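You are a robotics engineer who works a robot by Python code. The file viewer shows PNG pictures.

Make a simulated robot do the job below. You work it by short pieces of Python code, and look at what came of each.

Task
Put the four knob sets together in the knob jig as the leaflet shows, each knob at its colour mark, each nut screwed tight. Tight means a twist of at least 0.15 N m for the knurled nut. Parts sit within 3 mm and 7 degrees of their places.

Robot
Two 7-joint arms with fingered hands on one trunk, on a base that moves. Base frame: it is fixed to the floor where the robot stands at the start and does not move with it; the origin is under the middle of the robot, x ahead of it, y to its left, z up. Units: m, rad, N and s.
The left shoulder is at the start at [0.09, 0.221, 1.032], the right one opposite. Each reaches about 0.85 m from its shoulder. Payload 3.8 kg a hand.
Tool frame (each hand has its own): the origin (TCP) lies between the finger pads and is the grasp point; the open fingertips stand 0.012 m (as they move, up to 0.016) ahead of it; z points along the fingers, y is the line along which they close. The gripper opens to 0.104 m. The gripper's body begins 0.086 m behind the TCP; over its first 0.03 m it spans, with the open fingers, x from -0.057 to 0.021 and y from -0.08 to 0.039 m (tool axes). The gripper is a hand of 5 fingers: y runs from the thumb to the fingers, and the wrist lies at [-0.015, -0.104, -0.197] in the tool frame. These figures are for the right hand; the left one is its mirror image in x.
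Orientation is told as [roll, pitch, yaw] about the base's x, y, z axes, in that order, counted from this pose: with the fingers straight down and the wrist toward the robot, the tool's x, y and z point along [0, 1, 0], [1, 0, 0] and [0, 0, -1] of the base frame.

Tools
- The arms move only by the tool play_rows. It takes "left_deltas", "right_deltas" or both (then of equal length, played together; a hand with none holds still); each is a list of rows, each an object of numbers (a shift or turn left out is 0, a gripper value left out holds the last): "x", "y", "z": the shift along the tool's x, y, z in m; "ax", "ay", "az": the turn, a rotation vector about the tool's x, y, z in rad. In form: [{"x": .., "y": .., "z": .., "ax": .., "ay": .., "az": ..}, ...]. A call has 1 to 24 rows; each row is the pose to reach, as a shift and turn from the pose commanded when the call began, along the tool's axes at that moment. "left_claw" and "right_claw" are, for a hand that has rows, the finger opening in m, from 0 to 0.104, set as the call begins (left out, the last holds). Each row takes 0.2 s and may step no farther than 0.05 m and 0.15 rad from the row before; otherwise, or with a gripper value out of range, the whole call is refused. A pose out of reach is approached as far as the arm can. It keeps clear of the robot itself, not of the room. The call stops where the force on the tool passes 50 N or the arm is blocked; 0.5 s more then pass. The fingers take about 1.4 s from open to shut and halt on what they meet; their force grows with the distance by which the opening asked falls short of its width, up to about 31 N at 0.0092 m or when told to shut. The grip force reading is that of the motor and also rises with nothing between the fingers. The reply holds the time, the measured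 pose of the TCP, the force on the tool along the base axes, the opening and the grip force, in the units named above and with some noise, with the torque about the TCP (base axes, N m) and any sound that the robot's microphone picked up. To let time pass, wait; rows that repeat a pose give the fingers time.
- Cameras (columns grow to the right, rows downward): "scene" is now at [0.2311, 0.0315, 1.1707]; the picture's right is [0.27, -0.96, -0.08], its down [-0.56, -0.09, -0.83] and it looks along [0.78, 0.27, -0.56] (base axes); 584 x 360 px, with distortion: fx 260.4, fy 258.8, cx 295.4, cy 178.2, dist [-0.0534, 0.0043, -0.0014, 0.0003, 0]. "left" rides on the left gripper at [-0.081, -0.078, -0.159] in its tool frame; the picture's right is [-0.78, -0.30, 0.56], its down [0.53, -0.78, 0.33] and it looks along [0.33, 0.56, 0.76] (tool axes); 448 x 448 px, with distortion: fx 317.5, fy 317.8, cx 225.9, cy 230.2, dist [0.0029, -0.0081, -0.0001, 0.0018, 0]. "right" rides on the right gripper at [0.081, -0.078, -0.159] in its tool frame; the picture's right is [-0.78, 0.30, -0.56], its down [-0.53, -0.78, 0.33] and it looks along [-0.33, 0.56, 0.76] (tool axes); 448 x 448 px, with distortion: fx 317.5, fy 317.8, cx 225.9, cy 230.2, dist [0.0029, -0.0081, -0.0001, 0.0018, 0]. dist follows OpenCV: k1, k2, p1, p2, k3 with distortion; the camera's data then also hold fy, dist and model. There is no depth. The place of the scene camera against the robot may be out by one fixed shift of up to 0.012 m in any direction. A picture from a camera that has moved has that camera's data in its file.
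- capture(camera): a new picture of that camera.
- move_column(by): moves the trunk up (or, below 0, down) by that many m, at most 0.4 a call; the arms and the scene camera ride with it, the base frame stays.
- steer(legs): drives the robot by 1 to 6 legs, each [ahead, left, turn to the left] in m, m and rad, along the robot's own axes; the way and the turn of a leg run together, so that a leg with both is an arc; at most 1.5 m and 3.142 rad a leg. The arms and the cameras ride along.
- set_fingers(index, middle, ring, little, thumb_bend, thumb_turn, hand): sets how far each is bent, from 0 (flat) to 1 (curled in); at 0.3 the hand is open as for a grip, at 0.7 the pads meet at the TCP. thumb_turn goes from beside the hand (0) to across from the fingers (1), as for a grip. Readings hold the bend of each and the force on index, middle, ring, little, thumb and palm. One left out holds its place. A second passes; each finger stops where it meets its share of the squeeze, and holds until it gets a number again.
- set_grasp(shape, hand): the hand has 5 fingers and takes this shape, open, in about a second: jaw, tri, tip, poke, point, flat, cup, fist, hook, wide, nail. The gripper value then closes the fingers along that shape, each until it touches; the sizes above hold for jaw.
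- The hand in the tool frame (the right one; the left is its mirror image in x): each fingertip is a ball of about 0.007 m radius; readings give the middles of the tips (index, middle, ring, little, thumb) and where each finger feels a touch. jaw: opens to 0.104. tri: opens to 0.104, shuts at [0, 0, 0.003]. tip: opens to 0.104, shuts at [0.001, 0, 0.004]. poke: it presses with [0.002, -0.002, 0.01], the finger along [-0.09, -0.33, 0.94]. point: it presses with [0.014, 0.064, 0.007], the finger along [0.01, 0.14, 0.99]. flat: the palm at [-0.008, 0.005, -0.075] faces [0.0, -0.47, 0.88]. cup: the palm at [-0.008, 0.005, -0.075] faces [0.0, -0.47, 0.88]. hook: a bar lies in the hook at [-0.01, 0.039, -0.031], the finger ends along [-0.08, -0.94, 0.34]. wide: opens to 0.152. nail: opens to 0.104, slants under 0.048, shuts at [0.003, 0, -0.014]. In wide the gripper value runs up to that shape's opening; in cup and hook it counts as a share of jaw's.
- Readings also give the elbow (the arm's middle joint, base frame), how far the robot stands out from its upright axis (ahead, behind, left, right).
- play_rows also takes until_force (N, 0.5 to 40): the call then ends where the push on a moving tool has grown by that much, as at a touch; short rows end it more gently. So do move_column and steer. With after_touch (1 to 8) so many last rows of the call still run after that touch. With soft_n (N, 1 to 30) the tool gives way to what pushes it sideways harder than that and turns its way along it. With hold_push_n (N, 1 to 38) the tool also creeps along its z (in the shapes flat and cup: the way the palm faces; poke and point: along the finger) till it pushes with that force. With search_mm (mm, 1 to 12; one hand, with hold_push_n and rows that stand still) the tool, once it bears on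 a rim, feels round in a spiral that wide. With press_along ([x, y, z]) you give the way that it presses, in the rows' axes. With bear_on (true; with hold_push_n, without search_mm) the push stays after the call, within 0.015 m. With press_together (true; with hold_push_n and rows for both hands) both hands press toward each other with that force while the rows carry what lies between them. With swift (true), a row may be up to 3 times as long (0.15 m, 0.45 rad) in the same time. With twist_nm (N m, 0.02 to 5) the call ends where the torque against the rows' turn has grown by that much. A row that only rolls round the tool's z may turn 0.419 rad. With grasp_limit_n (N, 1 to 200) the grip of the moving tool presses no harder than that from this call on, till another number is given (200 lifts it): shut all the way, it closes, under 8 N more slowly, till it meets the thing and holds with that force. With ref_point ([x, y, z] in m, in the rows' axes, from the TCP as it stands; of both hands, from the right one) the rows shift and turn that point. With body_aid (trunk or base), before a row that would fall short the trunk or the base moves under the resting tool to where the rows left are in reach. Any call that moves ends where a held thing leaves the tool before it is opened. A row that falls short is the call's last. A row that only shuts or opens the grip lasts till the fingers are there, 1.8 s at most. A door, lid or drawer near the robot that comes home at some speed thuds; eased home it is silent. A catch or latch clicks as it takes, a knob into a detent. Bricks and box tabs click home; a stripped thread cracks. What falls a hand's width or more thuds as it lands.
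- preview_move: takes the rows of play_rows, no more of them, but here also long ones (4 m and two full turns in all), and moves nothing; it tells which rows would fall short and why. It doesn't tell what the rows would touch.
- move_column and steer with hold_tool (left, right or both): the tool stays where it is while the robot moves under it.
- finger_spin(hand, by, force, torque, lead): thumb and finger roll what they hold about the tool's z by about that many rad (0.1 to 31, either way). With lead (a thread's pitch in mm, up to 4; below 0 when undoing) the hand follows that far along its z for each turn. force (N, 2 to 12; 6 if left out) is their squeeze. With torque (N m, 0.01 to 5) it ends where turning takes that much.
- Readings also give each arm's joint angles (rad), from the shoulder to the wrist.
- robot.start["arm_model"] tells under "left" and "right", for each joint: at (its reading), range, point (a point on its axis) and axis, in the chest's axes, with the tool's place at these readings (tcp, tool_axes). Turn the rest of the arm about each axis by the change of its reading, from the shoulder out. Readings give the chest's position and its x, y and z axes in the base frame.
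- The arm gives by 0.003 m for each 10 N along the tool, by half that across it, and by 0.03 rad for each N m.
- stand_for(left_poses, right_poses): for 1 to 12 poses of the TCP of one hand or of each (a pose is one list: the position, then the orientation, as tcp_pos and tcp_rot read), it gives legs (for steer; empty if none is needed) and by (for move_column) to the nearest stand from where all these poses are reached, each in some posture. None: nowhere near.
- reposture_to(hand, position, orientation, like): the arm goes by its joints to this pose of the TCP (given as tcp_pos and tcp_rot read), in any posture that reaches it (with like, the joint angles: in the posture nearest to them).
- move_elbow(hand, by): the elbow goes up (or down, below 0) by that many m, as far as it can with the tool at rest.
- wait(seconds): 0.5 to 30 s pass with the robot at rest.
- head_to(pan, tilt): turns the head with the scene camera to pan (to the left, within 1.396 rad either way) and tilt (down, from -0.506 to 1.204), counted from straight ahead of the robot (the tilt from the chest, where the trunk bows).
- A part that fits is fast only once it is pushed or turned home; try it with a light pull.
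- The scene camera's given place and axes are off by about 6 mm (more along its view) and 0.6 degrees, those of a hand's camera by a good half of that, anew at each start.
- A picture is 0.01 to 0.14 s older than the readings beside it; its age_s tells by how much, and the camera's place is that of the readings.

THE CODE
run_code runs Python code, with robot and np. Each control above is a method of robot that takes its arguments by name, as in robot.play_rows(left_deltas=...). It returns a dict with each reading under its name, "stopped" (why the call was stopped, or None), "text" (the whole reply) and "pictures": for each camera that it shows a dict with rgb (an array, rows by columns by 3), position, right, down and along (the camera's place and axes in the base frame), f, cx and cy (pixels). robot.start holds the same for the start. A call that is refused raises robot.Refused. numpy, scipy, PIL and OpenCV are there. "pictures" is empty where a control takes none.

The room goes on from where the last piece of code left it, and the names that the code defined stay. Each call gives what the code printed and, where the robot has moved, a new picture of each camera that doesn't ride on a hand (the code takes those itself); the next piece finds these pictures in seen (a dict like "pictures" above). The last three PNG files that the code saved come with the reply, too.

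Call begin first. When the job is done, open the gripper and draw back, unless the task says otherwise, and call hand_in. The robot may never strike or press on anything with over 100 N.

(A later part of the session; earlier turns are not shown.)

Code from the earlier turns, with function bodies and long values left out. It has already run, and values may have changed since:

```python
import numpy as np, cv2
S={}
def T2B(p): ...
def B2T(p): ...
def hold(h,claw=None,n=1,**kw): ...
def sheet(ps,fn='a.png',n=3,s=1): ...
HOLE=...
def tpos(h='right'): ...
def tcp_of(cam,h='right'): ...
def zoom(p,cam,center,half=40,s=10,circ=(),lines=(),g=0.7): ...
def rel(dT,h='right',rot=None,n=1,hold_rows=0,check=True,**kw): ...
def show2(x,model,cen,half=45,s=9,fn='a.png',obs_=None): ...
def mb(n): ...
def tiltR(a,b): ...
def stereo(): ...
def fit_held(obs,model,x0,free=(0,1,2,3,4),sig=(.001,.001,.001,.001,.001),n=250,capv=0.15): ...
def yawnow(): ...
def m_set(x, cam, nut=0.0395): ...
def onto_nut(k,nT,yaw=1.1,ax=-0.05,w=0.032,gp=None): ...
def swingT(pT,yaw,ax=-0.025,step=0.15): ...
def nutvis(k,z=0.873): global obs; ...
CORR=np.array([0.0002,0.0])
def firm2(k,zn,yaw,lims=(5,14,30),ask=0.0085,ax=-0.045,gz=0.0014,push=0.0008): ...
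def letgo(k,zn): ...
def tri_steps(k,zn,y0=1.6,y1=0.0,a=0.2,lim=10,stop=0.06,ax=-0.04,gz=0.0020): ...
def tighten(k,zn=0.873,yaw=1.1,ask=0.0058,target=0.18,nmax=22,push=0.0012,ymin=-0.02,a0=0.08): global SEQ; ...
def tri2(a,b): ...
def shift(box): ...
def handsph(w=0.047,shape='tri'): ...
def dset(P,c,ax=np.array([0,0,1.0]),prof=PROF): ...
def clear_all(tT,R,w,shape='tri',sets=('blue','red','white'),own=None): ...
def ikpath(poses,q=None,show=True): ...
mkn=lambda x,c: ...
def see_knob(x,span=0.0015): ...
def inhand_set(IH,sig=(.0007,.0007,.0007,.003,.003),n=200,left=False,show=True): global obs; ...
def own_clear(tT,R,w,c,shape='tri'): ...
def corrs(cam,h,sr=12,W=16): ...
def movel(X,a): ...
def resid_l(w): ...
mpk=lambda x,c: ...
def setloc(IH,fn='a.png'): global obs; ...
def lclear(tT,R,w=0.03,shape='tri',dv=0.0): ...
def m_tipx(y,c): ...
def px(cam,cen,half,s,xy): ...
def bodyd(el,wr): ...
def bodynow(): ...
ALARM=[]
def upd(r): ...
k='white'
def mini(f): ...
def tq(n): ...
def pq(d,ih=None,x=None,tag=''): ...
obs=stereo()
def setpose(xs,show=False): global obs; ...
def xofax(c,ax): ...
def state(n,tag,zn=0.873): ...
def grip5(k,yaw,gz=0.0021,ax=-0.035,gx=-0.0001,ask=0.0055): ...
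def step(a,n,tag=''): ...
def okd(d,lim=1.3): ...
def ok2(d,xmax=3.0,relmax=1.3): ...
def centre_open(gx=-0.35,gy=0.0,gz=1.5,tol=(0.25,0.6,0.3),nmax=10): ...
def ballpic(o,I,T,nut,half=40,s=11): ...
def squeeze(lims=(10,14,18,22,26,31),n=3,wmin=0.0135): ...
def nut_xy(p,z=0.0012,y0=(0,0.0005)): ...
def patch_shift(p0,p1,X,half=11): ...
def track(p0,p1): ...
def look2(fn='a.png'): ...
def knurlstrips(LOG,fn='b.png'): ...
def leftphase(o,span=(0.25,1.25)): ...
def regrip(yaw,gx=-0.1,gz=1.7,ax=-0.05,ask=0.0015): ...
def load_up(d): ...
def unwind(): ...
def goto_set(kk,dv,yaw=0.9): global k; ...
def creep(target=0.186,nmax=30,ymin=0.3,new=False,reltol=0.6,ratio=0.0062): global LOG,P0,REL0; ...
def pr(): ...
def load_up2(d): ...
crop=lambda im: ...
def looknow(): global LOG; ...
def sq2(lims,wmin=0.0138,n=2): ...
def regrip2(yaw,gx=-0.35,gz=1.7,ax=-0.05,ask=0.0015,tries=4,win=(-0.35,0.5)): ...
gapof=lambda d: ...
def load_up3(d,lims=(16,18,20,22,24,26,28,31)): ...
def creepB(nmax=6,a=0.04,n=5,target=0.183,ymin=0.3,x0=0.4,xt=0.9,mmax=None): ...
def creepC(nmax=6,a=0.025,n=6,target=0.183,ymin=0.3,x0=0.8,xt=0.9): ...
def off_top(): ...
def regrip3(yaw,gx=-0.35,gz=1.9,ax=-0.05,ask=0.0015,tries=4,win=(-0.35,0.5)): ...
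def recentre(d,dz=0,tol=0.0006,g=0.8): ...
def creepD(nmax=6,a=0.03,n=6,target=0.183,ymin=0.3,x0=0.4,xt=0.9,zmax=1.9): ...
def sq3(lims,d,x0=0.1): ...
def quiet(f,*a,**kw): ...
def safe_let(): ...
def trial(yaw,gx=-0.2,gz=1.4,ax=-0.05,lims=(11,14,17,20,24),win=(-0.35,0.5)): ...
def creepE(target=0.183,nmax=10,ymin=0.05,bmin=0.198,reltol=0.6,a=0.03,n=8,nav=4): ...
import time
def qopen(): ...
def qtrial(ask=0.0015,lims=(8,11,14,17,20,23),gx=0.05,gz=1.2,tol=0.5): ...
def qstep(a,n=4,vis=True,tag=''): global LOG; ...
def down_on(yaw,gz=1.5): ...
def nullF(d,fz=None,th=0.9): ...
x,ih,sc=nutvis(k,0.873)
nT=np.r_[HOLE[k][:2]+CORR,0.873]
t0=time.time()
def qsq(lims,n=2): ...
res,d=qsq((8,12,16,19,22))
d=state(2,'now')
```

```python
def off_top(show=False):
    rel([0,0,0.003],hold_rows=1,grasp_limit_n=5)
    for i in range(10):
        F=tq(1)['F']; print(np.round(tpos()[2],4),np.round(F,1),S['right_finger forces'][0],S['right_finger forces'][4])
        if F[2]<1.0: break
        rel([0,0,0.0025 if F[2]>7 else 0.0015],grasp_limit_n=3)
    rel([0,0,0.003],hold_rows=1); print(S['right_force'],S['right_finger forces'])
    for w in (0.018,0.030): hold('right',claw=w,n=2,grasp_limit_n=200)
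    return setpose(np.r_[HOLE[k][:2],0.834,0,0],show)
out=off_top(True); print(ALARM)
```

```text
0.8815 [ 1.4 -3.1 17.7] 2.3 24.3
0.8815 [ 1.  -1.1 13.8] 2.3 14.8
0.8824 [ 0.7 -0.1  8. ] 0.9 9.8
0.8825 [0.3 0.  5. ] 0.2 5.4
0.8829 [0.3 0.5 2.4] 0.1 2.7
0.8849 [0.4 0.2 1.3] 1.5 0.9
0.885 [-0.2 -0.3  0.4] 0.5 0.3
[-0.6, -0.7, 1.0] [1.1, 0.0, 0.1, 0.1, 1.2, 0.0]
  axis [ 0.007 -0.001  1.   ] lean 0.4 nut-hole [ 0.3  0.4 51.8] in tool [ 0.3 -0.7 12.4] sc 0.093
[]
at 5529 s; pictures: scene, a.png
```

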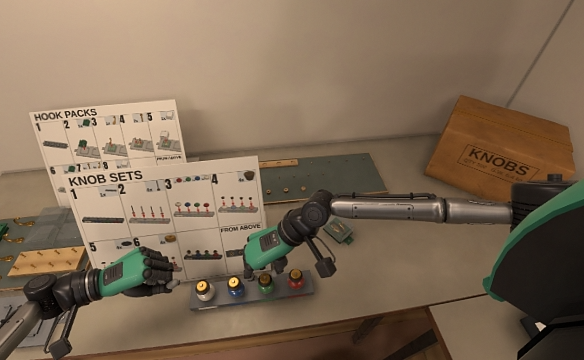

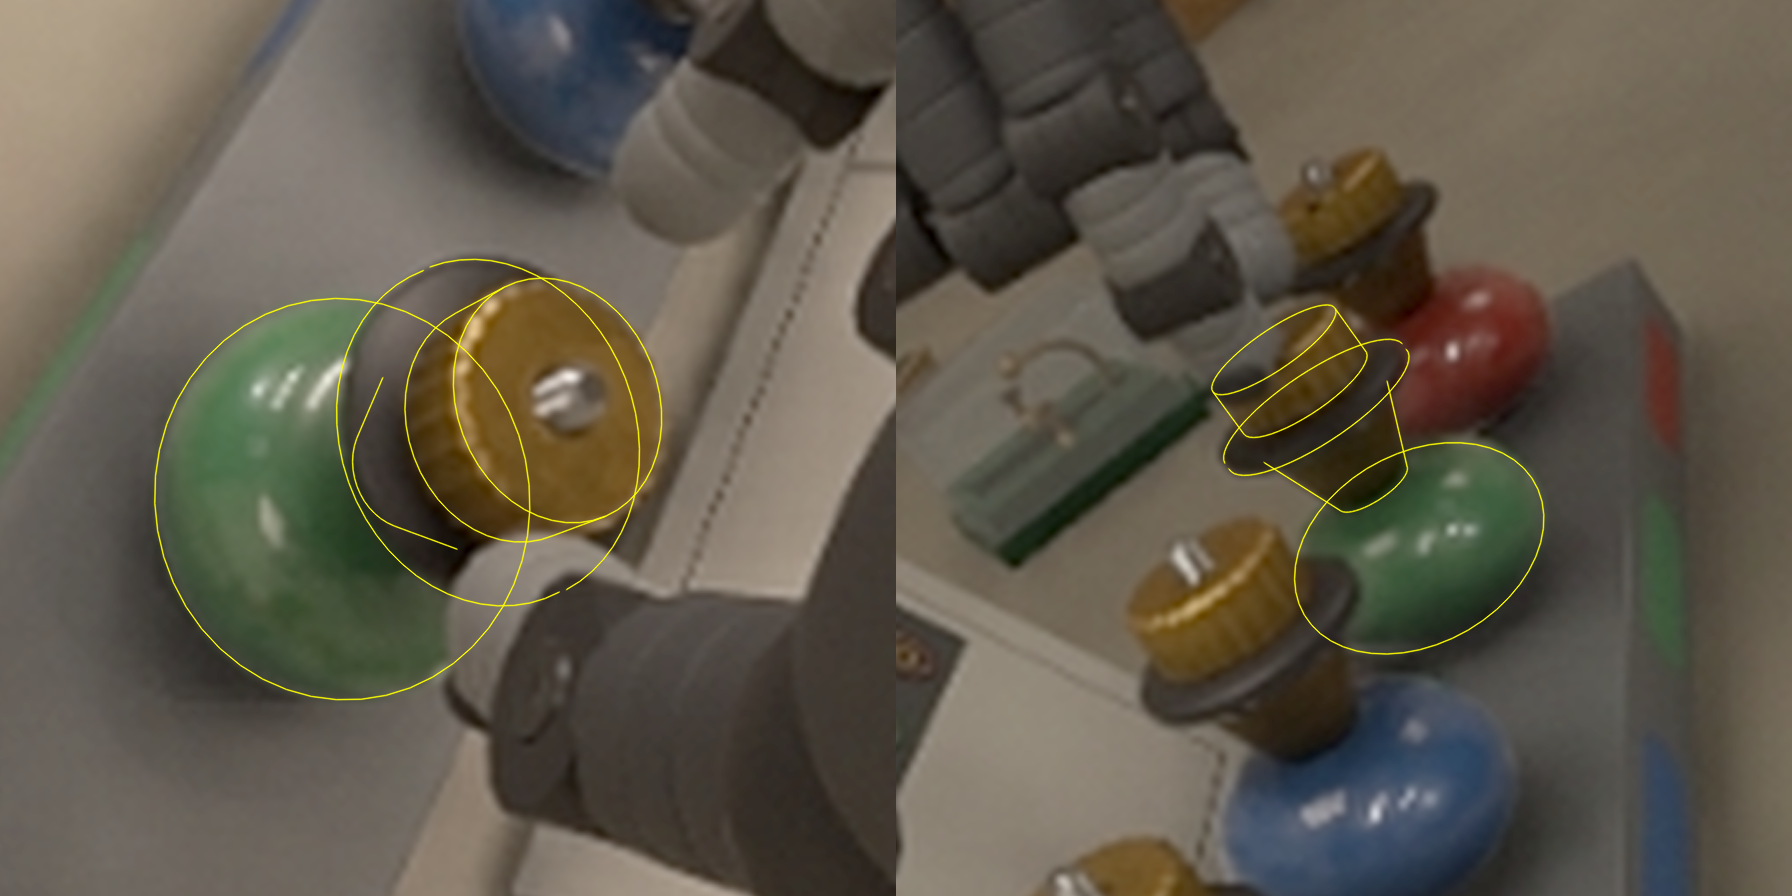

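```python
t0=time.time()
down_on(1.78,gz=1.4); centre_open(gx=-0.3,gz=1.3)
hold('right',0.0015,n=3,grasp_limit_n=5); d=state(2,'5N')
assert abs(d['ih'][0]-0.05)<0.7
rel([0,0,-0.0008],n=2)
res,d=qsq((9,12)); LOG=[]
if res!='capped':
    for i in range(9):
        nullF(d,fz=2.0); d=qstep(0.05,3,vis=False)
        if d['m']>0.05 or d['F'][2]>9: break
d=state(3,'loaded'); print(res,gapof(d),time.time()-t0)
```

```text
nut - wanted, tool mm [-0.3 -0.7  0.2] 1
open: nut in tool [-0.41  0.33  1.21] tries 2
5N yaw 1.778 Mz 0.010(n2) Mxy [-0.02  0.02] F [ 0.  -0.2  0.4] f [4.7 4.4] I [ 0.2 15.   4.4] T [  0.  -17.1   2.9] tI [-0.4  9.8  4. ] tT [  0.6 -11.    3.2] nut [ 0.1 -0.8  0.4] [ 0.2 -0.3] 0.8733
  9 N: f [9. 8.] gap 31.7 Mz 0.000 F [-0.2  0.3  2.3] tx [-0.4  0.7] ty [ 10.8 -10.6] tz [4.6 3.2]
  12 N: f [13. 12.] gap 30.4 Mz 0.015 F [-0.1  0.9  2.5] tx [-0.   0.7] ty [ 11.  -10.9] tz [4.8 3. ]
yaw 1.733 Mz 0.003 F [0.3 0.3 0.9] f [12.1 11.4] gap 30.4 tx [-0.2  1.1] tz [4.1 3.6]
yaw 1.686 Mz 0.017 F [0.  1.  1.7] f [13.4 11.2] gap 30.4 tx [-0.1  0.9] tz [4.9 3. ]
yaw 1.634 Mz 0.033 F [0.1 1.  2.8] f [15.3 11.9] gap 30.0 tx [-0.1  1. ] tz [5.1 2.8]
yaw 1.588 Mz 0.037 F [1.1 0.6 3.8] f [15.4 12.1] gap 30.1 tx [0.2 0.9] tz [5.1 3.3]
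yaw 1.533 Mz 0.050 F [0.5 0.  0.9] f [13.4 12.1] gap 29.8 tx [-0.   0.8] tz [5.3 3.2]
loaded yaw 1.533 Mz 0.037(n3) Mxy [ 0.   -0.01] F [0.4 0.  0.7] f [13.4 12.1] I [ 0.7 13.9  4. ] T [  0.8 -15.9   2.3] tI [-0.1  9.7  4.8] tT [  0.8 -10.5   3.2] nut [ 0.1 -0.3  0.8] [0.  0.5] 0.8729
A 29.8 189.97519254684448
at 5558 s; pictures: scene
```

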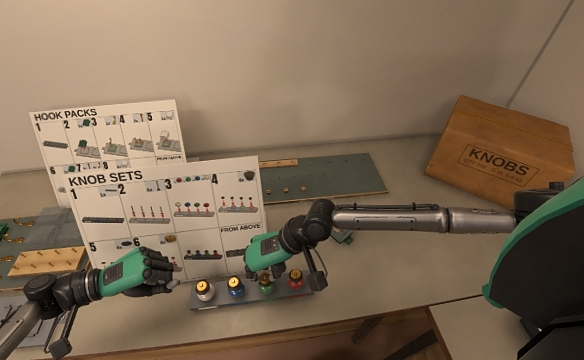

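```python
t0=time.time()
res,d=qsq((14,),n=1); ms=[]
for i in range(9):
    nullF(d,fz=2.0); d=qstep(0.07,3,vis=(i%2==1)); ms.append(d['m'])
    if d['F'][2]>9 or ('ih' in d and abs(d['ih'][0]-0.1)>1.0) or abs(np.mean(d['tp'][:,0])-0.4)>1.3 or ALARM: print('stop'); break
    if len(ms)>=2 and np.mean(ms[-2:])>(0.078 if gapof(d)>26.5 else 0.11): break
print(gapof(d),time.time()-t0)
```

```text
14 N: f [14. 13.] gap 30.4 Mz 0.030 F [0.5 0.2 1.7] tx [1.5 2.3] ty [ 10.6 -10.9] tz [4.5 3.5]
yaw 1.467 Mz 0.007 F [-0.4  0.8  2.6] f [14.1 12.1] gap 26.3 tx [ 0.8 -0.2] tz [4.7 3.3]
a0.070 yaw 1.394 Mz 0.047(n3) Mxy [0.07 0.02] F [-0.6  0.8  3.4] f [14.  12.9] I [ 2.2 12.   3.7] T [ -0.5 -13.4   1.2] tI [ 0.9 10.   6.2] tT [ -0.7 -11.7   3.1] nut [ 0.  -1.3  1.5] [ 0. -0.] 0.8731
    gap 25.4 phase 0.119
yaw 1.325 Mz 0.070 F [-0.4  0.5  3.7] f [14.4 13.6] gap 26.9 tx [1.  0.9] tz [6.1 2.9]
a0.070 yaw 1.255 Mz 0.070(n3) Mxy [ 0.05 -0.02] F [0.6 0.6 1. ] f [14.1 13.2] I [ 2.2 12.   3.7] T [  0.  -14.9   3.2] tI [0.8 9.9 4.9] tT [  0.9 -12.2   3.1] nut [ 0.2 -1.1  2.2] [-0.3  0.1] 0.8729
    gap 26.9 phase -0.055
yaw 1.190 Mz 0.077 F [0.1 0.5 3.2] f [16.2 13.9] gap 26.9 tx [ 1.2 -0. ] tz [6.3 4. ]
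a0.070 yaw 1.115 Mz 0.027(n3) Mxy [-0.01  0.01] F [-0.8 -0.   3.7] f [14.5 14. ] I [ 0.9 11.2  4. ] T [ -1.  -13.9   3.6] tI [ 1.  10.4  4.6] tT [ -0.7 -11.9   4. ] nut [-0.8 -1.4  2.2] [ 0.3 -0.1] 0.8729
    gap 25.1 phase 0.033
yaw 1.045 Mz 0.063 F [-0.2  0.   0.7] f [14.  13.4] gap 26.2 tx [0.9 0.2] tz [3.9 3.1]
a0.070 yaw 0.976 Mz 0.007(n3) Mxy [-0.01  0.02] F [-0.2  0.4  3.2] f [15.7 15. ] I [1.7 9.5 4.2] T [ -3.8 -13.    1.5] tI [1.2 8.8 3.9] tT [ -3.1 -11.9   2.9] nut [-0.7 -1.2  2.4] [-0.1 -0.2] 0.8731
    gap 22.5 phase -0.002
stop
22.5 157.4252016544342
at 5581 s; pictures: scene
```

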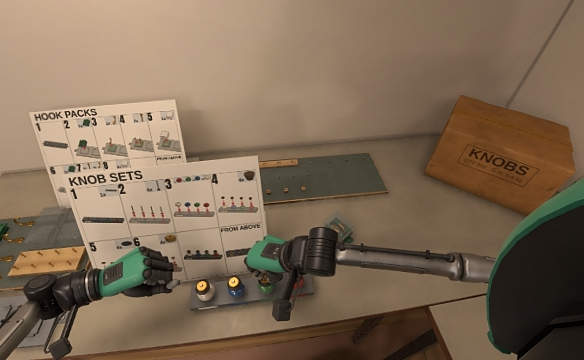

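```python
t0=time.time(); ms=[]
for i in range(6):
    nullF(d,fz=4.0); d=qstep(0.05,3,vis=True); ms.append(d['m'])
    if d['F'][2]>9 or abs(d['ih'][0]-np.mean(d['T'][:,0]))>1.5 or ALARM or np.linalg.norm(d['x'][:2]-HOLE[k][:2])>0.002: print('stop'); break
    if len(ms)>=2 and np.mean(ms[-2:])>0.11: break
look2(); print(bodynow(),time.time()-t0)
```

```text
a0.050 yaw 0.927 Mz -0.003(n3) Mxy [ 0.01 -0.01] F [-0.2  0.4  3.5] f [16.4 15.1] I [1.2 9.8 3.2] T [ -3.8 -13.    1.5] tI [2.1 9.  3.8] tT [ -2.8 -12.2   3.3] nut [-0.8 -1.6  2.5] [-0.4 -0.3] 0.8728
    gap 22.8 phase -0.041
a0.050 yaw 0.875 Mz 0.043(n3) Mxy [0.04 0.02] F [-0.2  1.8  2.8] f [18.2 14.1] I [1.9 8.8 4.6] T [ -3.8 -13.    1.5] tI [1.9 9.1 4.7] tT [ -3.9 -11.1   2. ] nut [-0.7 -1.4  2.4] [-0.5 -0.2] 0.8731
    gap 21.8 phase -0.071
a0.050 yaw 0.824 Mz 0.070(n3) Mxy [ 0.05 -0.02] F [-1.4  1.5  2.9] f [18.1 14.6] I [ 0.8 10.2  3.7] T [ -3.9 -13.    2.3] tI [1.  8.9 5.2] tT [ -4.2 -10.9   1.9] nut [-1.7 -1.5  2.7] [ 0.3 -0.5] 0.8729
    gap 23.2 phase -0.097
a0.050 yaw 0.773 Mz 0.100(n3) Mxy [ 0.05 -0.01] F [-0.1  1.7  2.7] f [17.7 14.3] I [ 0.8 10.2  3.7] T [ -3.9 -13.    2.3] tI [0.8 8.9 4.8] tT [ -4.  -11.1   2.6] nut [-2.  -0.9  2.9] [ 0.2 -0.1] 0.8728
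    gap 23.2 phase -0.123
a0.050 yaw 0.721 Mz 0.120(n3) Mxy [0.03 0.01] F [-0.   1.   3.3] f [17.6 15.4] I [1.2 9.3 4.1] T [ -3.7 -12.6   1.5] tI [0.6 9.7 5. ] tT [ -4.2 -12.    3. ] nut [-1.5 -1.2  2.5] [0.1 0.1] 0.8729
    gap 21.9 phase 0.069
a0.050 yaw 0.678 Mz 0.093(n3) Mxy [-0.02  0.01] F [ 0.2 -1.2  6. ] f [18.  17.1] I [ 1.9 10.   3.6] T [ -5.6 -13.2   1.9] tI [1.  8.8 4.9] tT [ -4.1 -11.9   4.3] nut [-1.8 -1.4  2.9] [-0.   0.1] 0.8727
    gap 23.2 phase 0.094
0.27501090669415035 141.05272769927979
at 5599 s; pictures: scene, a.png
```

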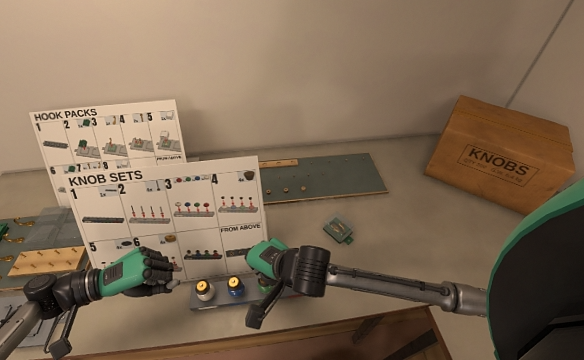

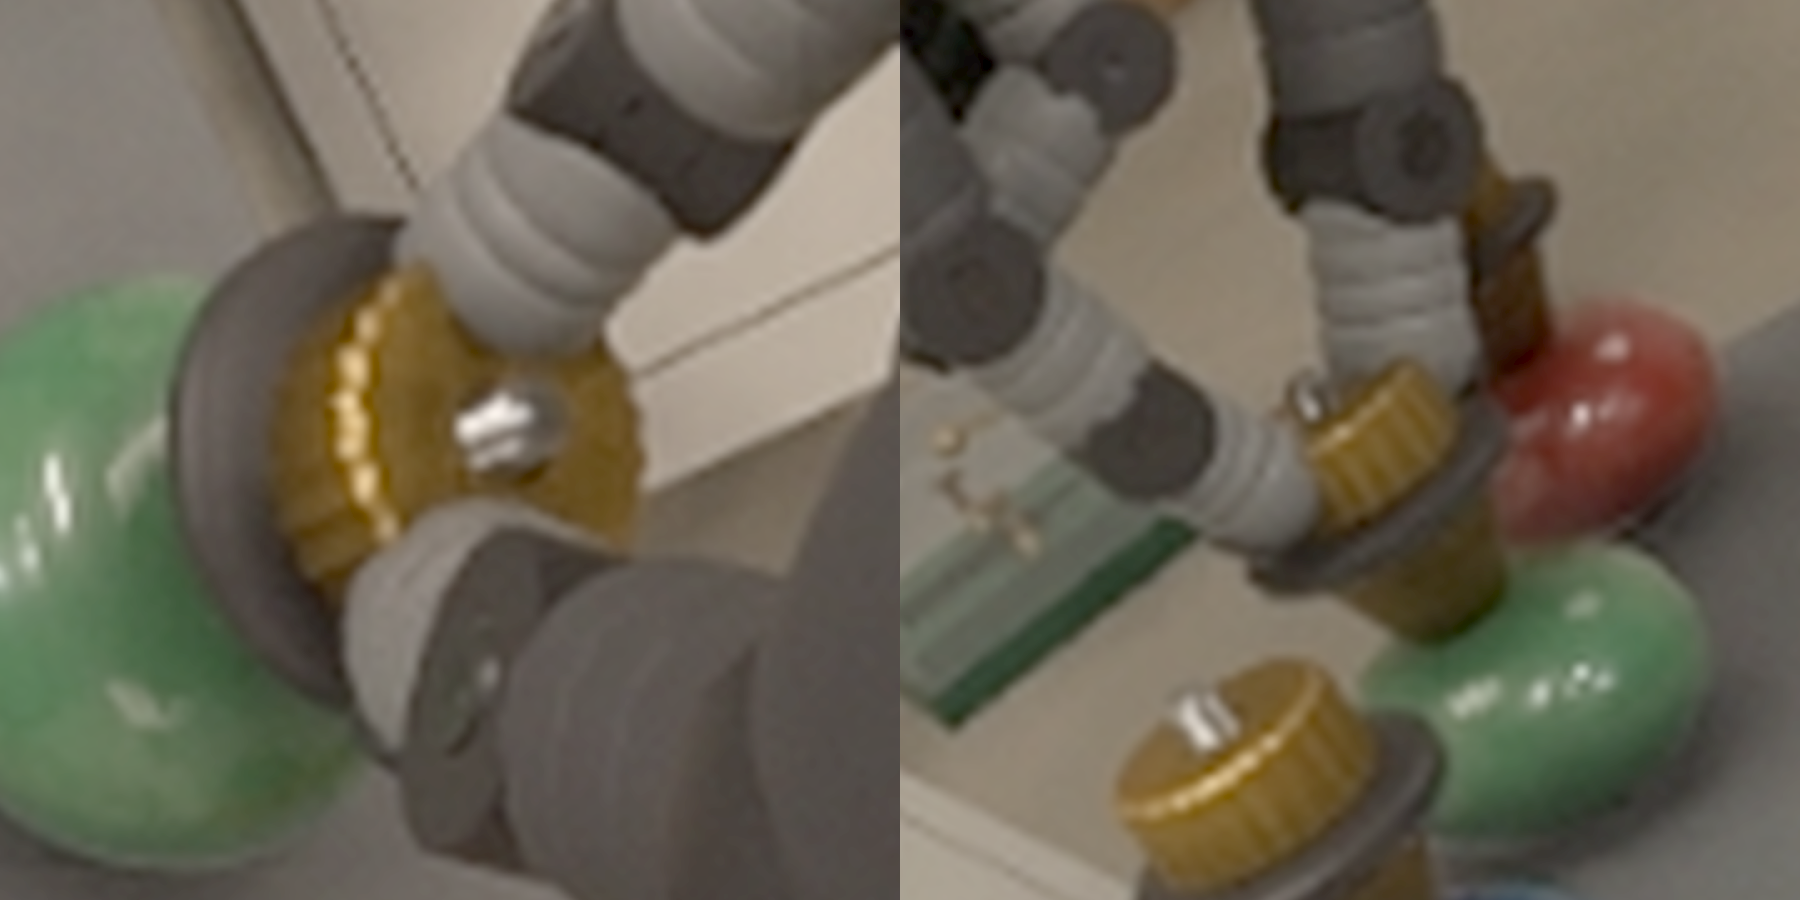

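```python
LIM=14
def runB(nmax=6,a=0.05,fz=5.0,ratio=0.0085,limmax=22,target=0.19,ymin=0.0,vis_every=2,n=4):
    global d,LIM
    ms=[]
    for i in range(nmax):
        if yawnow()-a<ymin or bodynow()<0.2: return 'range',ms
        lvl=max(ms[-2:]) if ms else d['m']
        if lvl>ratio*LIM and LIM<limmax:
            LIM+=1.5; hold('right',None,n=1,grasp_limit_n=LIM); d=tq(1); print('   limit',LIM,np.round(d['F'],1))
            if d['F'][2]>11: return 'on top',ms
        nullF(d,fz=fz); d=qstep(a,n,vis=(i%vis_every==vis_every-1)); ms.append(round(float(d['m']),3))
        if d['F'][2]>11: return 'on top',ms
        if ALARM: return 'alarm',ms
        if 'ih' in d and (abs(d['ih'][0]-np.mean(d['T'][:,0]))>1.6 or np.linalg.norm(d['x'][:2]-HOLE[k][:2])>0.002): return 'drift',ms
        if len(ms)>=3 and np.mean(ms[-3:])>=target: return 'tight',ms
    return 'n',ms
t0=time.time(); print(runB(8)); print(LIM,bodynow(),time.time()-t0)
```

```text
yaw 0.624 Mz 0.083 F [-0.3 -0.1  5.4] f [18.8 15.7] gap 22.2 tx [ 1.2 -4. ] tz [6.2 3.2]
a0.050 yaw 0.576 Mz 0.085(n4) Mxy [ 0.02 -0.01] F [0.2 0.5 5.2] f [19.4 15.9] I [0.7 9.5 4.3] T [ -4.  -13.3   4. ] tI [ 1.9 10.1  5.8] tT [ -3.1 -12.2   3.7] nut [-1.5 -1.1  3. ] [0.2 0. ] 0.8727
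    gap 22.8 phase -0.007
yaw 0.521 Mz -0.030 F [-0.3 -1.5  5.9] f [10.7 13.2] gap 16.0 tx [ 3.1 -2.2] tz [4.  5.1]
a0.050 yaw 0.475 Mz -0.015(n4) Mxy [-0.03  0.  ] F [-5.2 -1.6  4.5] f [0. 0.] I [ 3.4 -5.   0.8] T [-5.4 -3.8  0.4] tI [nan nan nan] tT [nan nan nan] nut [ 5.3 -0.1 -1.7] [-5.3  6.9] 0.8763
    gap -1.2 phase -0.128
('drift', [0.083, 0.085, -0.03, -0.015])
14 0.2515657352072417 79.05666327476501
at 5613 s; pictures: scene
```

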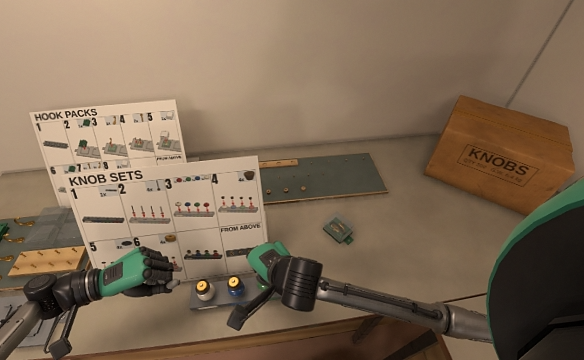

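```python
d=tq(1); print(d['F'],S['right_finger forces'],S.get('right_touch'),S['right_fingertips'],ALARM,tpos())
o=stereo()
sheet([zoom(p,c,T2B(np.r_[HOLE[k][:2],0.85]),half=90,s=5,g=0.6) for p,c,m in o],'a.png',n=2)
```

```text
[-5.31 -1.84  4.67] [0.0, 0.0, 0.0, 0.1, 0.1, 0.0] None [[0.0034, -0.005, 0.0008], [-0.0091, -0.0017, -0.0595], [-0.0241, -0.005, -0.0663], [-0.0372, -0.0051, -0.07], [-0.0054, -0.0038, 0.0004]] [] [ 0.7244 -0.2325  0.875 ]
at 5614 s; pictures: scene, a.png
```

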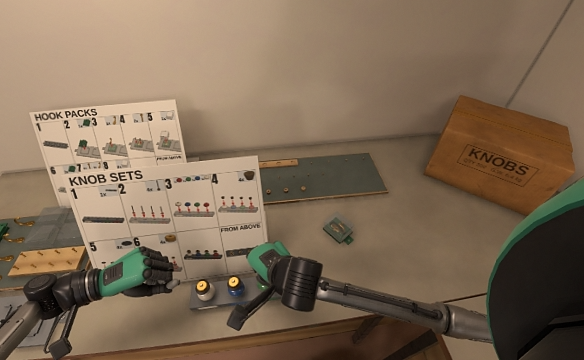

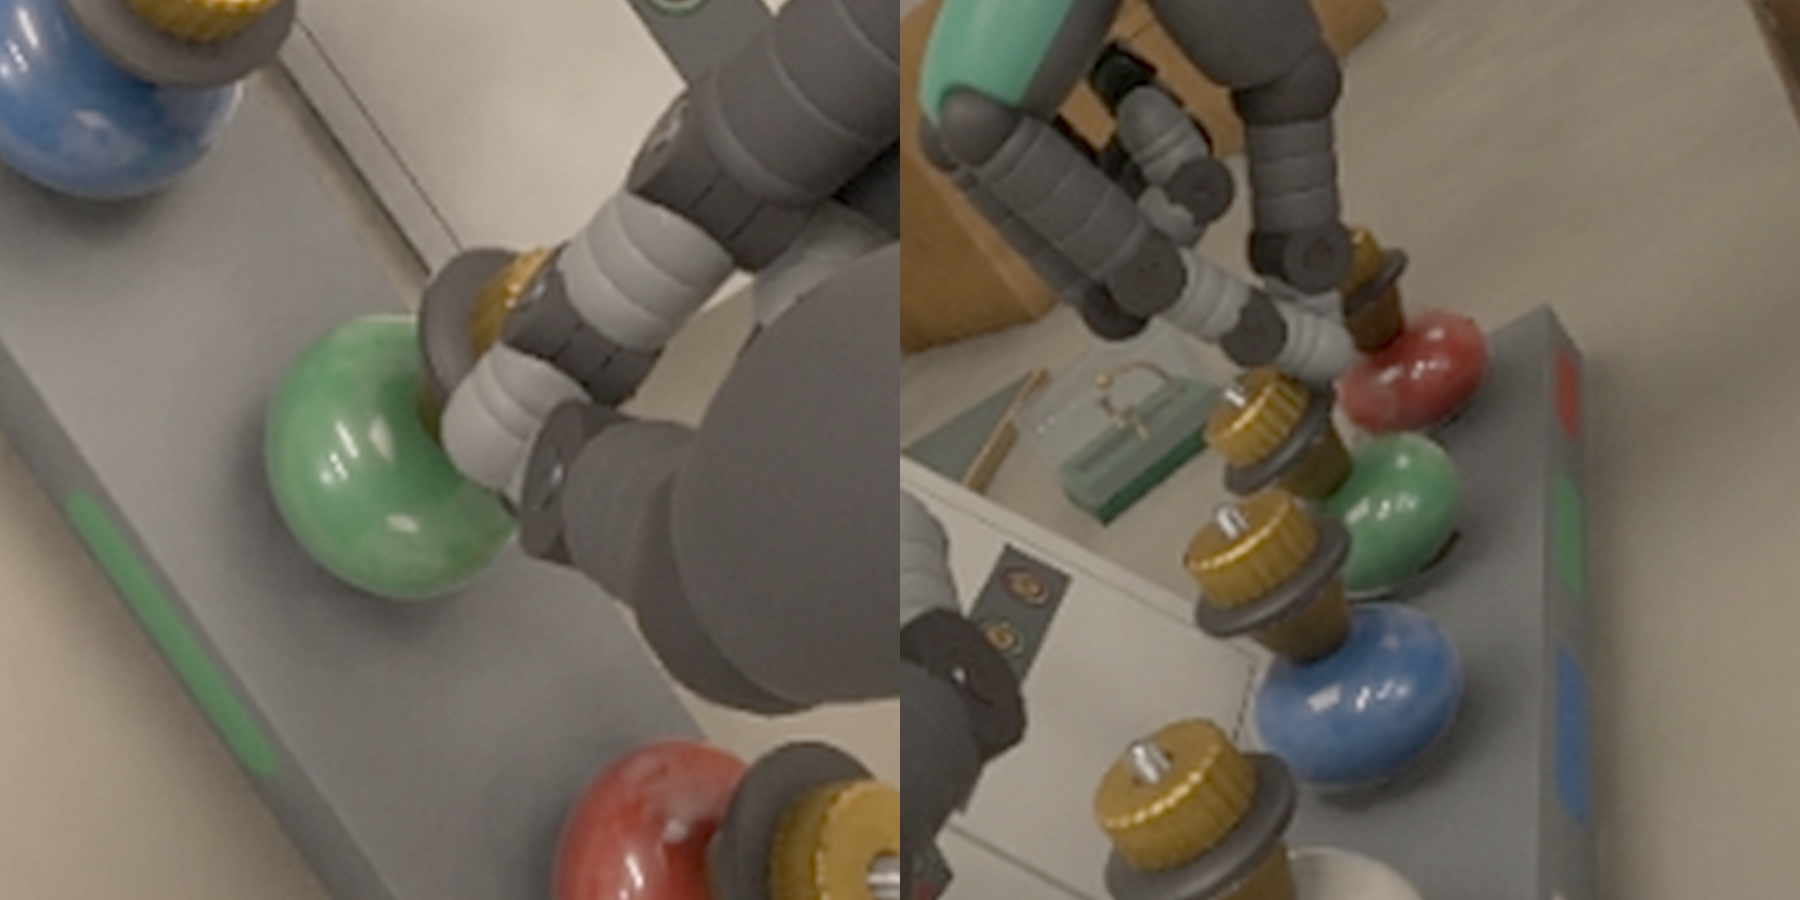

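```python
out=setpose(np.r_[HOLE[k][:2]+[0.005,0.002],0.836,0.005,-0.02],True)
```

```text
  axis [-0.228 -0.08   0.97 ] lean 14.0 nut-hole [-13.5  -2.9  52.1] in tool [  0.3 -12.1   0.9] sc 0.057
at 5614 s; pictures: scene, a.png
```

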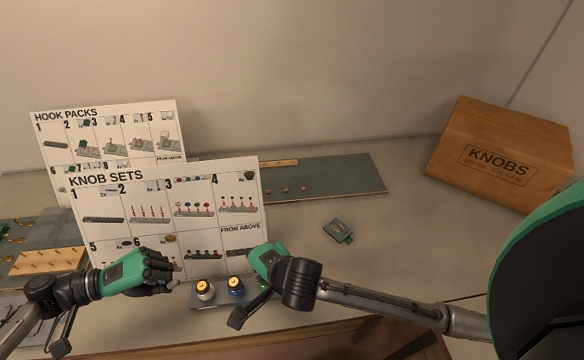

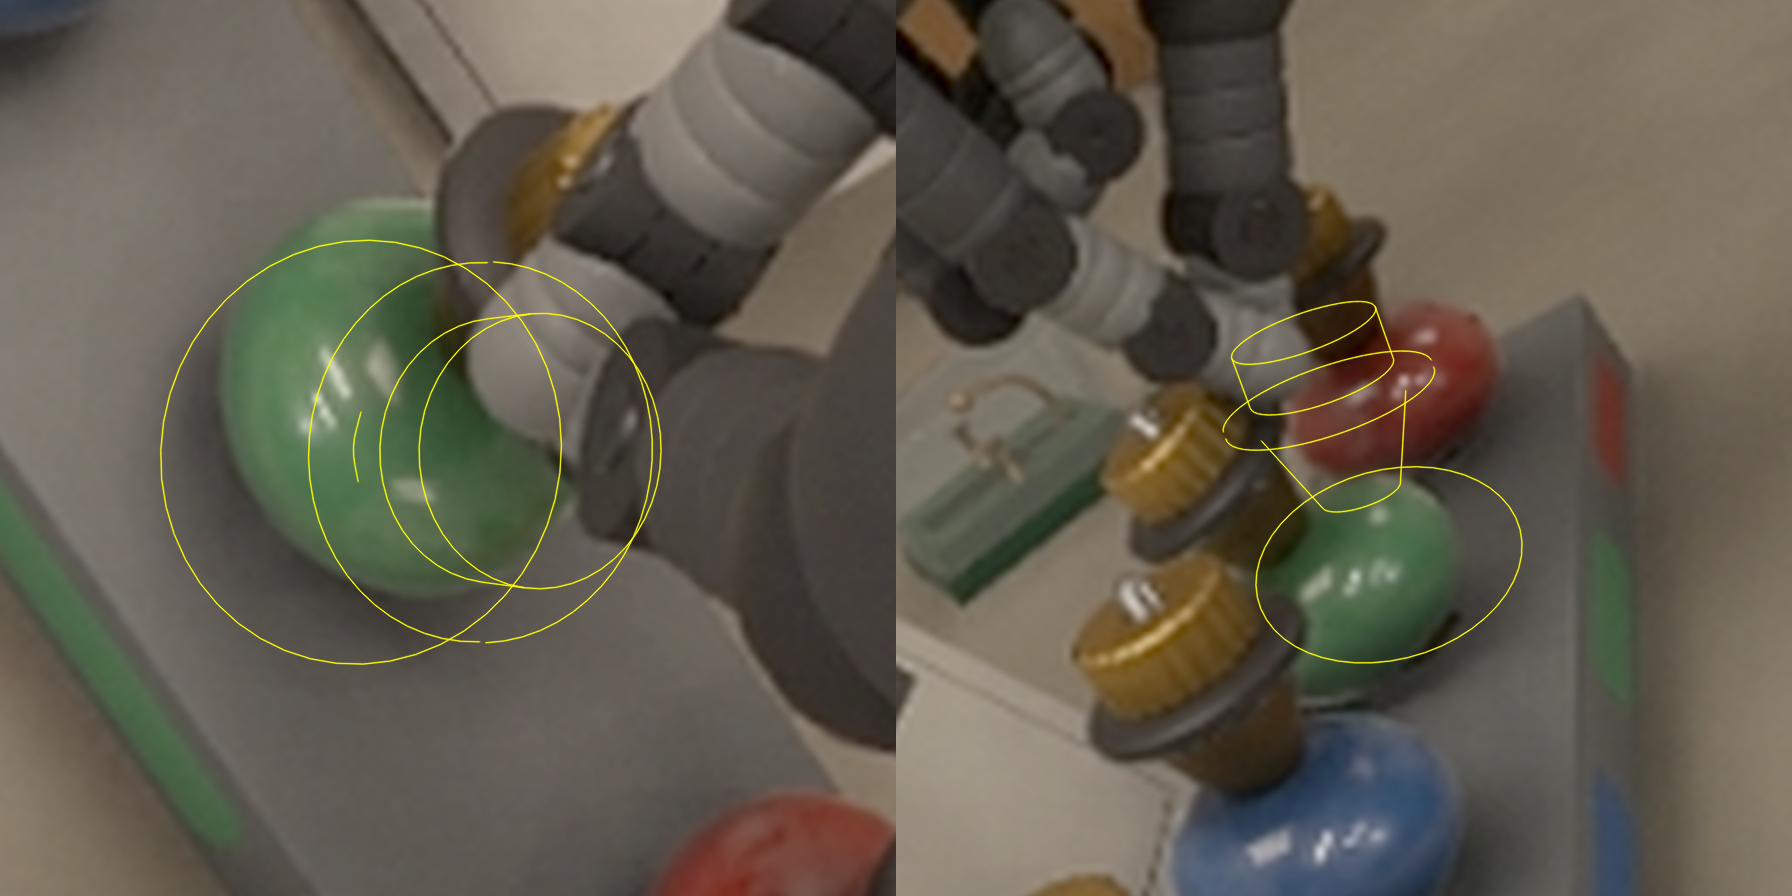

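```python
def fitlean(a,show=True,new=False):
    global obs
    if new: obs=stereo()
    a=np.array(a,float); a/=np.linalg.norm(a); c0=np.r_[HOLE[k][:2],0.8137]+a*0.0203+[0,0,0.007*np.hypot(*a[:2])]
    y,sc=fit_held(obs,m_set,xofax(c0,a),sig=(.001,.001,.001,.003,.003),n=80,capv=0.2)
    a=B2T(tiltR(y[3]*12,y[4]*12)[:,2]); t,R=tcp_of(obs[0][1]); nt=y[:3]+a*0.0395
    print('  axis',np.round(a,3),'lean %.1f'%np.degrees(np.arccos(a[2])),'knob-hole',np.round((y[:3]-HOLE[k])*1000,1),'nut-hole',np.round((nt-HOLE[k])*1000,1),'in tool',np.round(R.T@(T2B(nt)-t)*1000,1),'sc %.3f'%sc)
    if show: show2(y,m_set,T2B(y[:3]+a*0.02),half=64,s=7)
    return y,a,nt
out=fitlean([0.29,0.08,0.95])
```

```text
axis [0.21  0.115 0.971] lean 13.9 knob-hole [ 3.   2.  13.8] nut-hole [11.3  6.5 52.2] in tool [-2.6 14.2  2.3] sc 0.079
at 5614 s; pictures: a.png
```

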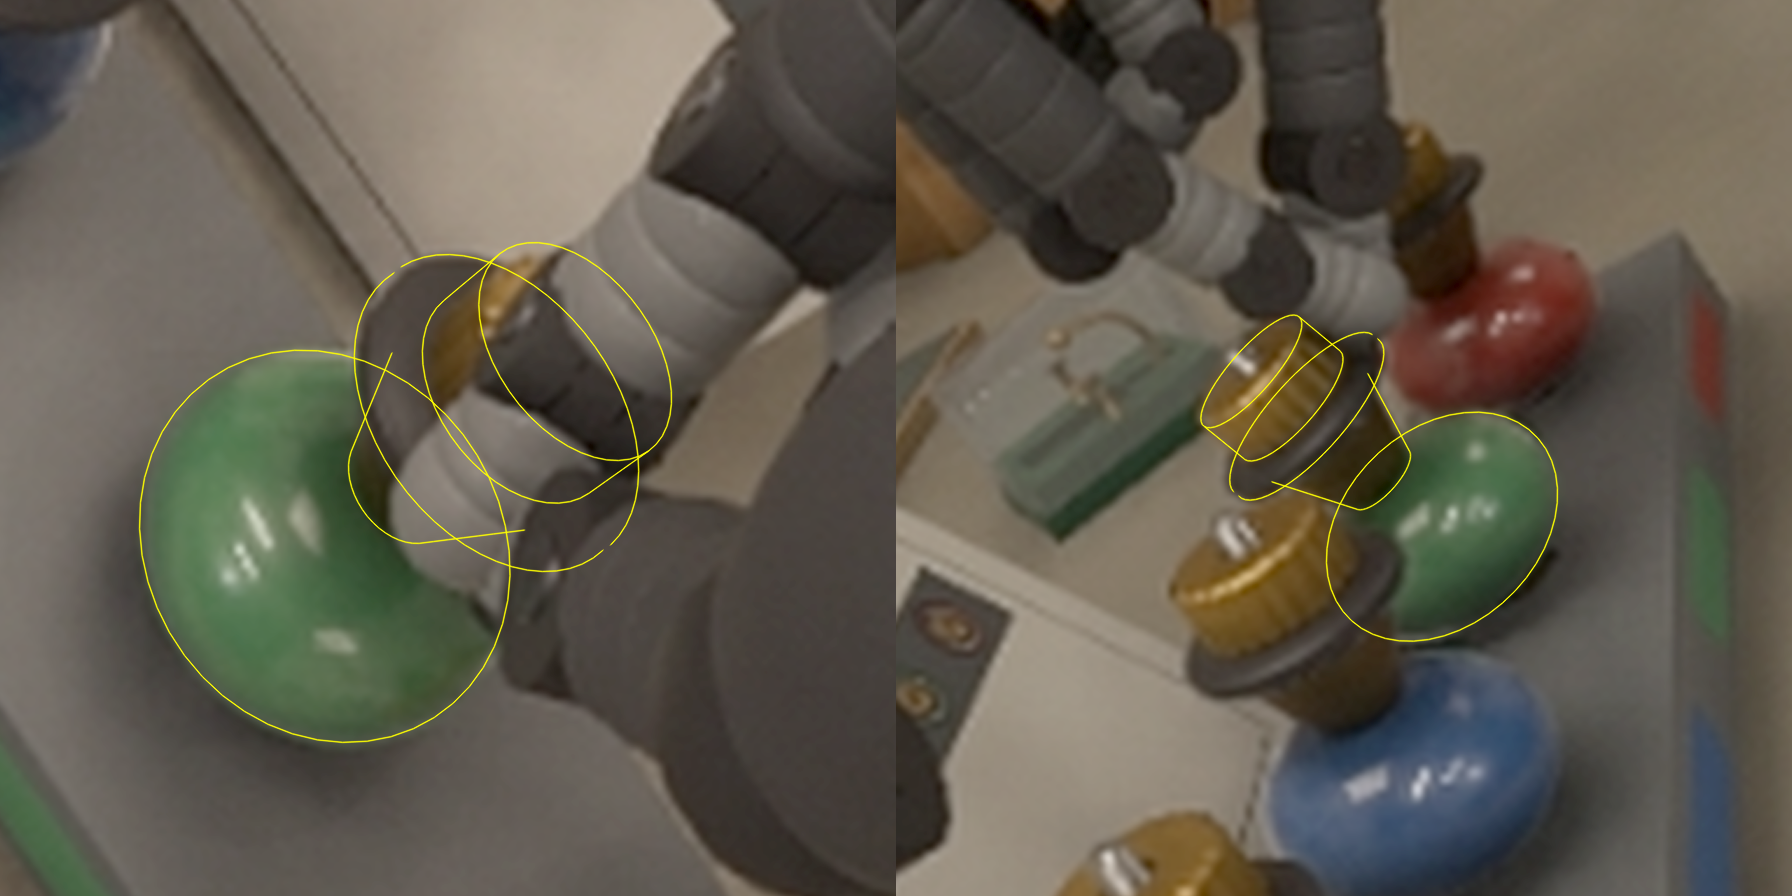

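```python
for i in range(8):
    rel([-0.0012,-0.0004,0.0013],n=2); d=tq(1); print(np.round(tpos(),4),np.round(d['F'],1),S['right_finger forces'],gapof(d))
    if np.linalg.norm(d['F'])<0.7: break
out=fitlean(out[1],new=True)
```

```text
[ 0.7235 -0.2338  0.8748] [-3.2 -1.5  2.3] [0.0, 0.0, 0.0, 0.0, 0.0, 0.0] -0.3999999999999999
[ 0.7231 -0.2339  0.876 ] [-2.5 -0.8 -0.2] [0.0, 0.1, 0.0, 0.0, 0.0, 0.1] -0.3999999999999999
[ 0.7241 -0.2353  0.877 ] [-1.6 -1.7 -0. ] [0.0, 0.0, 0.0, 0.0, 0.0, 0.0] -3.1999999999999997
[ 0.7236 -0.2358  0.8782] [-0.9 -0.9  0. ] [0.0, 0.1, 0.1, 0.1, 0.0, 0.0] -2.6999999999999997
[ 0.7218 -0.235   0.8791] [ 0.2 -0.5 -0.1] [0.1, 0.0, 0.0, 0.0, 0.0, 0.0] -1.9000000000000004
  axis [0.187 0.1   0.977] lean 12.3 knob-hole [ 3.   1.2 13.6] nut-hole [10.4  5.2 52.2] in tool [-2.7 16.2  7.7] sc 0.084
at 5621 s; pictures: scene, a.png
```

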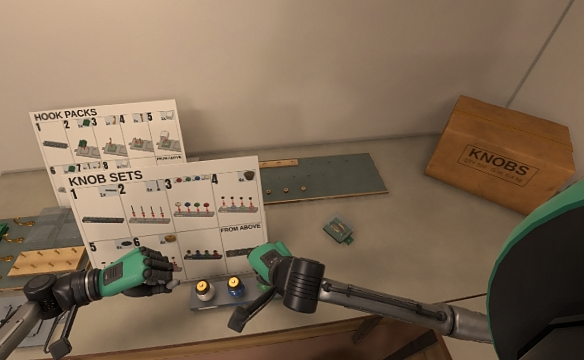

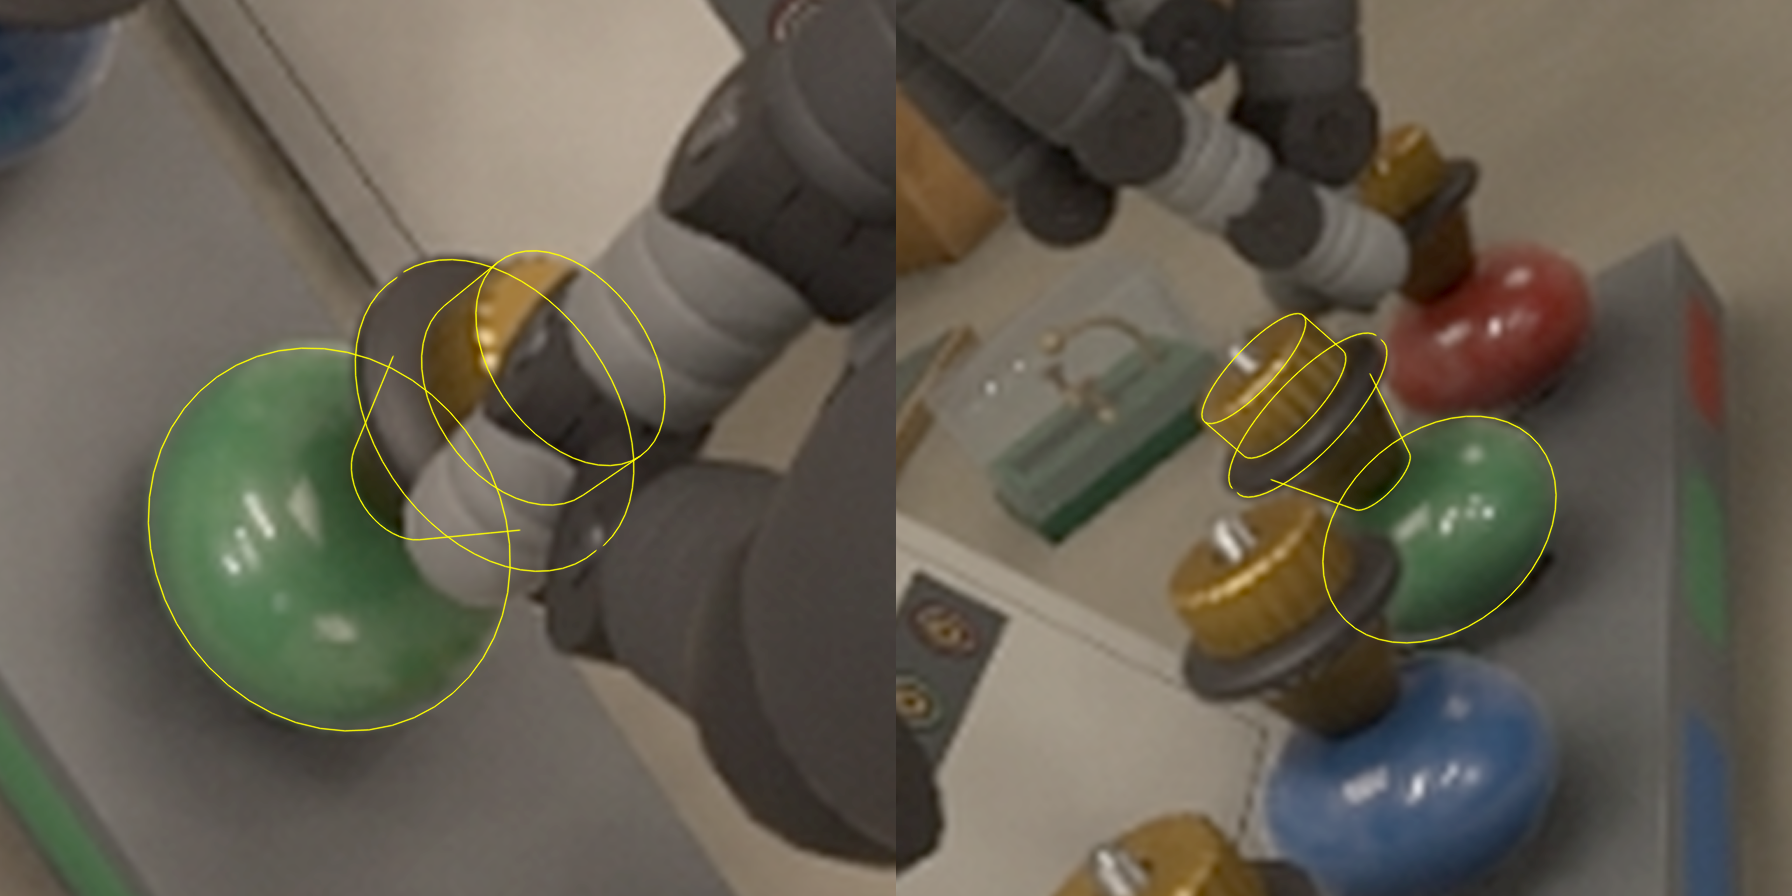

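```python
rel([-0.002,0,0.018],n=4)
hold('right',0.034,n=4,grasp_limit_n=200); print(S['right_fingertips'],S['right_bend'],S['right_shape'],bodynow())
out=fitlean(out[1],new=True)
```

```text
[[0.0, 0.0238, 0.0041], [-0.0097, -0.0038, -0.0461], [-0.0244, -0.0074, -0.0557], [-0.0366, -0.0089, -0.0616], [-0.0002, -0.0248, 0.0025]] [0.57, 0.93, 0.95, 0.96, 0.58, 1.0] tip 0.2493654356280651
  axis [0.169 0.087 0.982] lean 11.0 knob-hole [ 2.8  1.3 13.3] nut-hole [ 9.5  4.7 52.1] in tool [-3.4 15.1 25.9] sc 0.109
at 5624 s; pictures: scene, a.png
```

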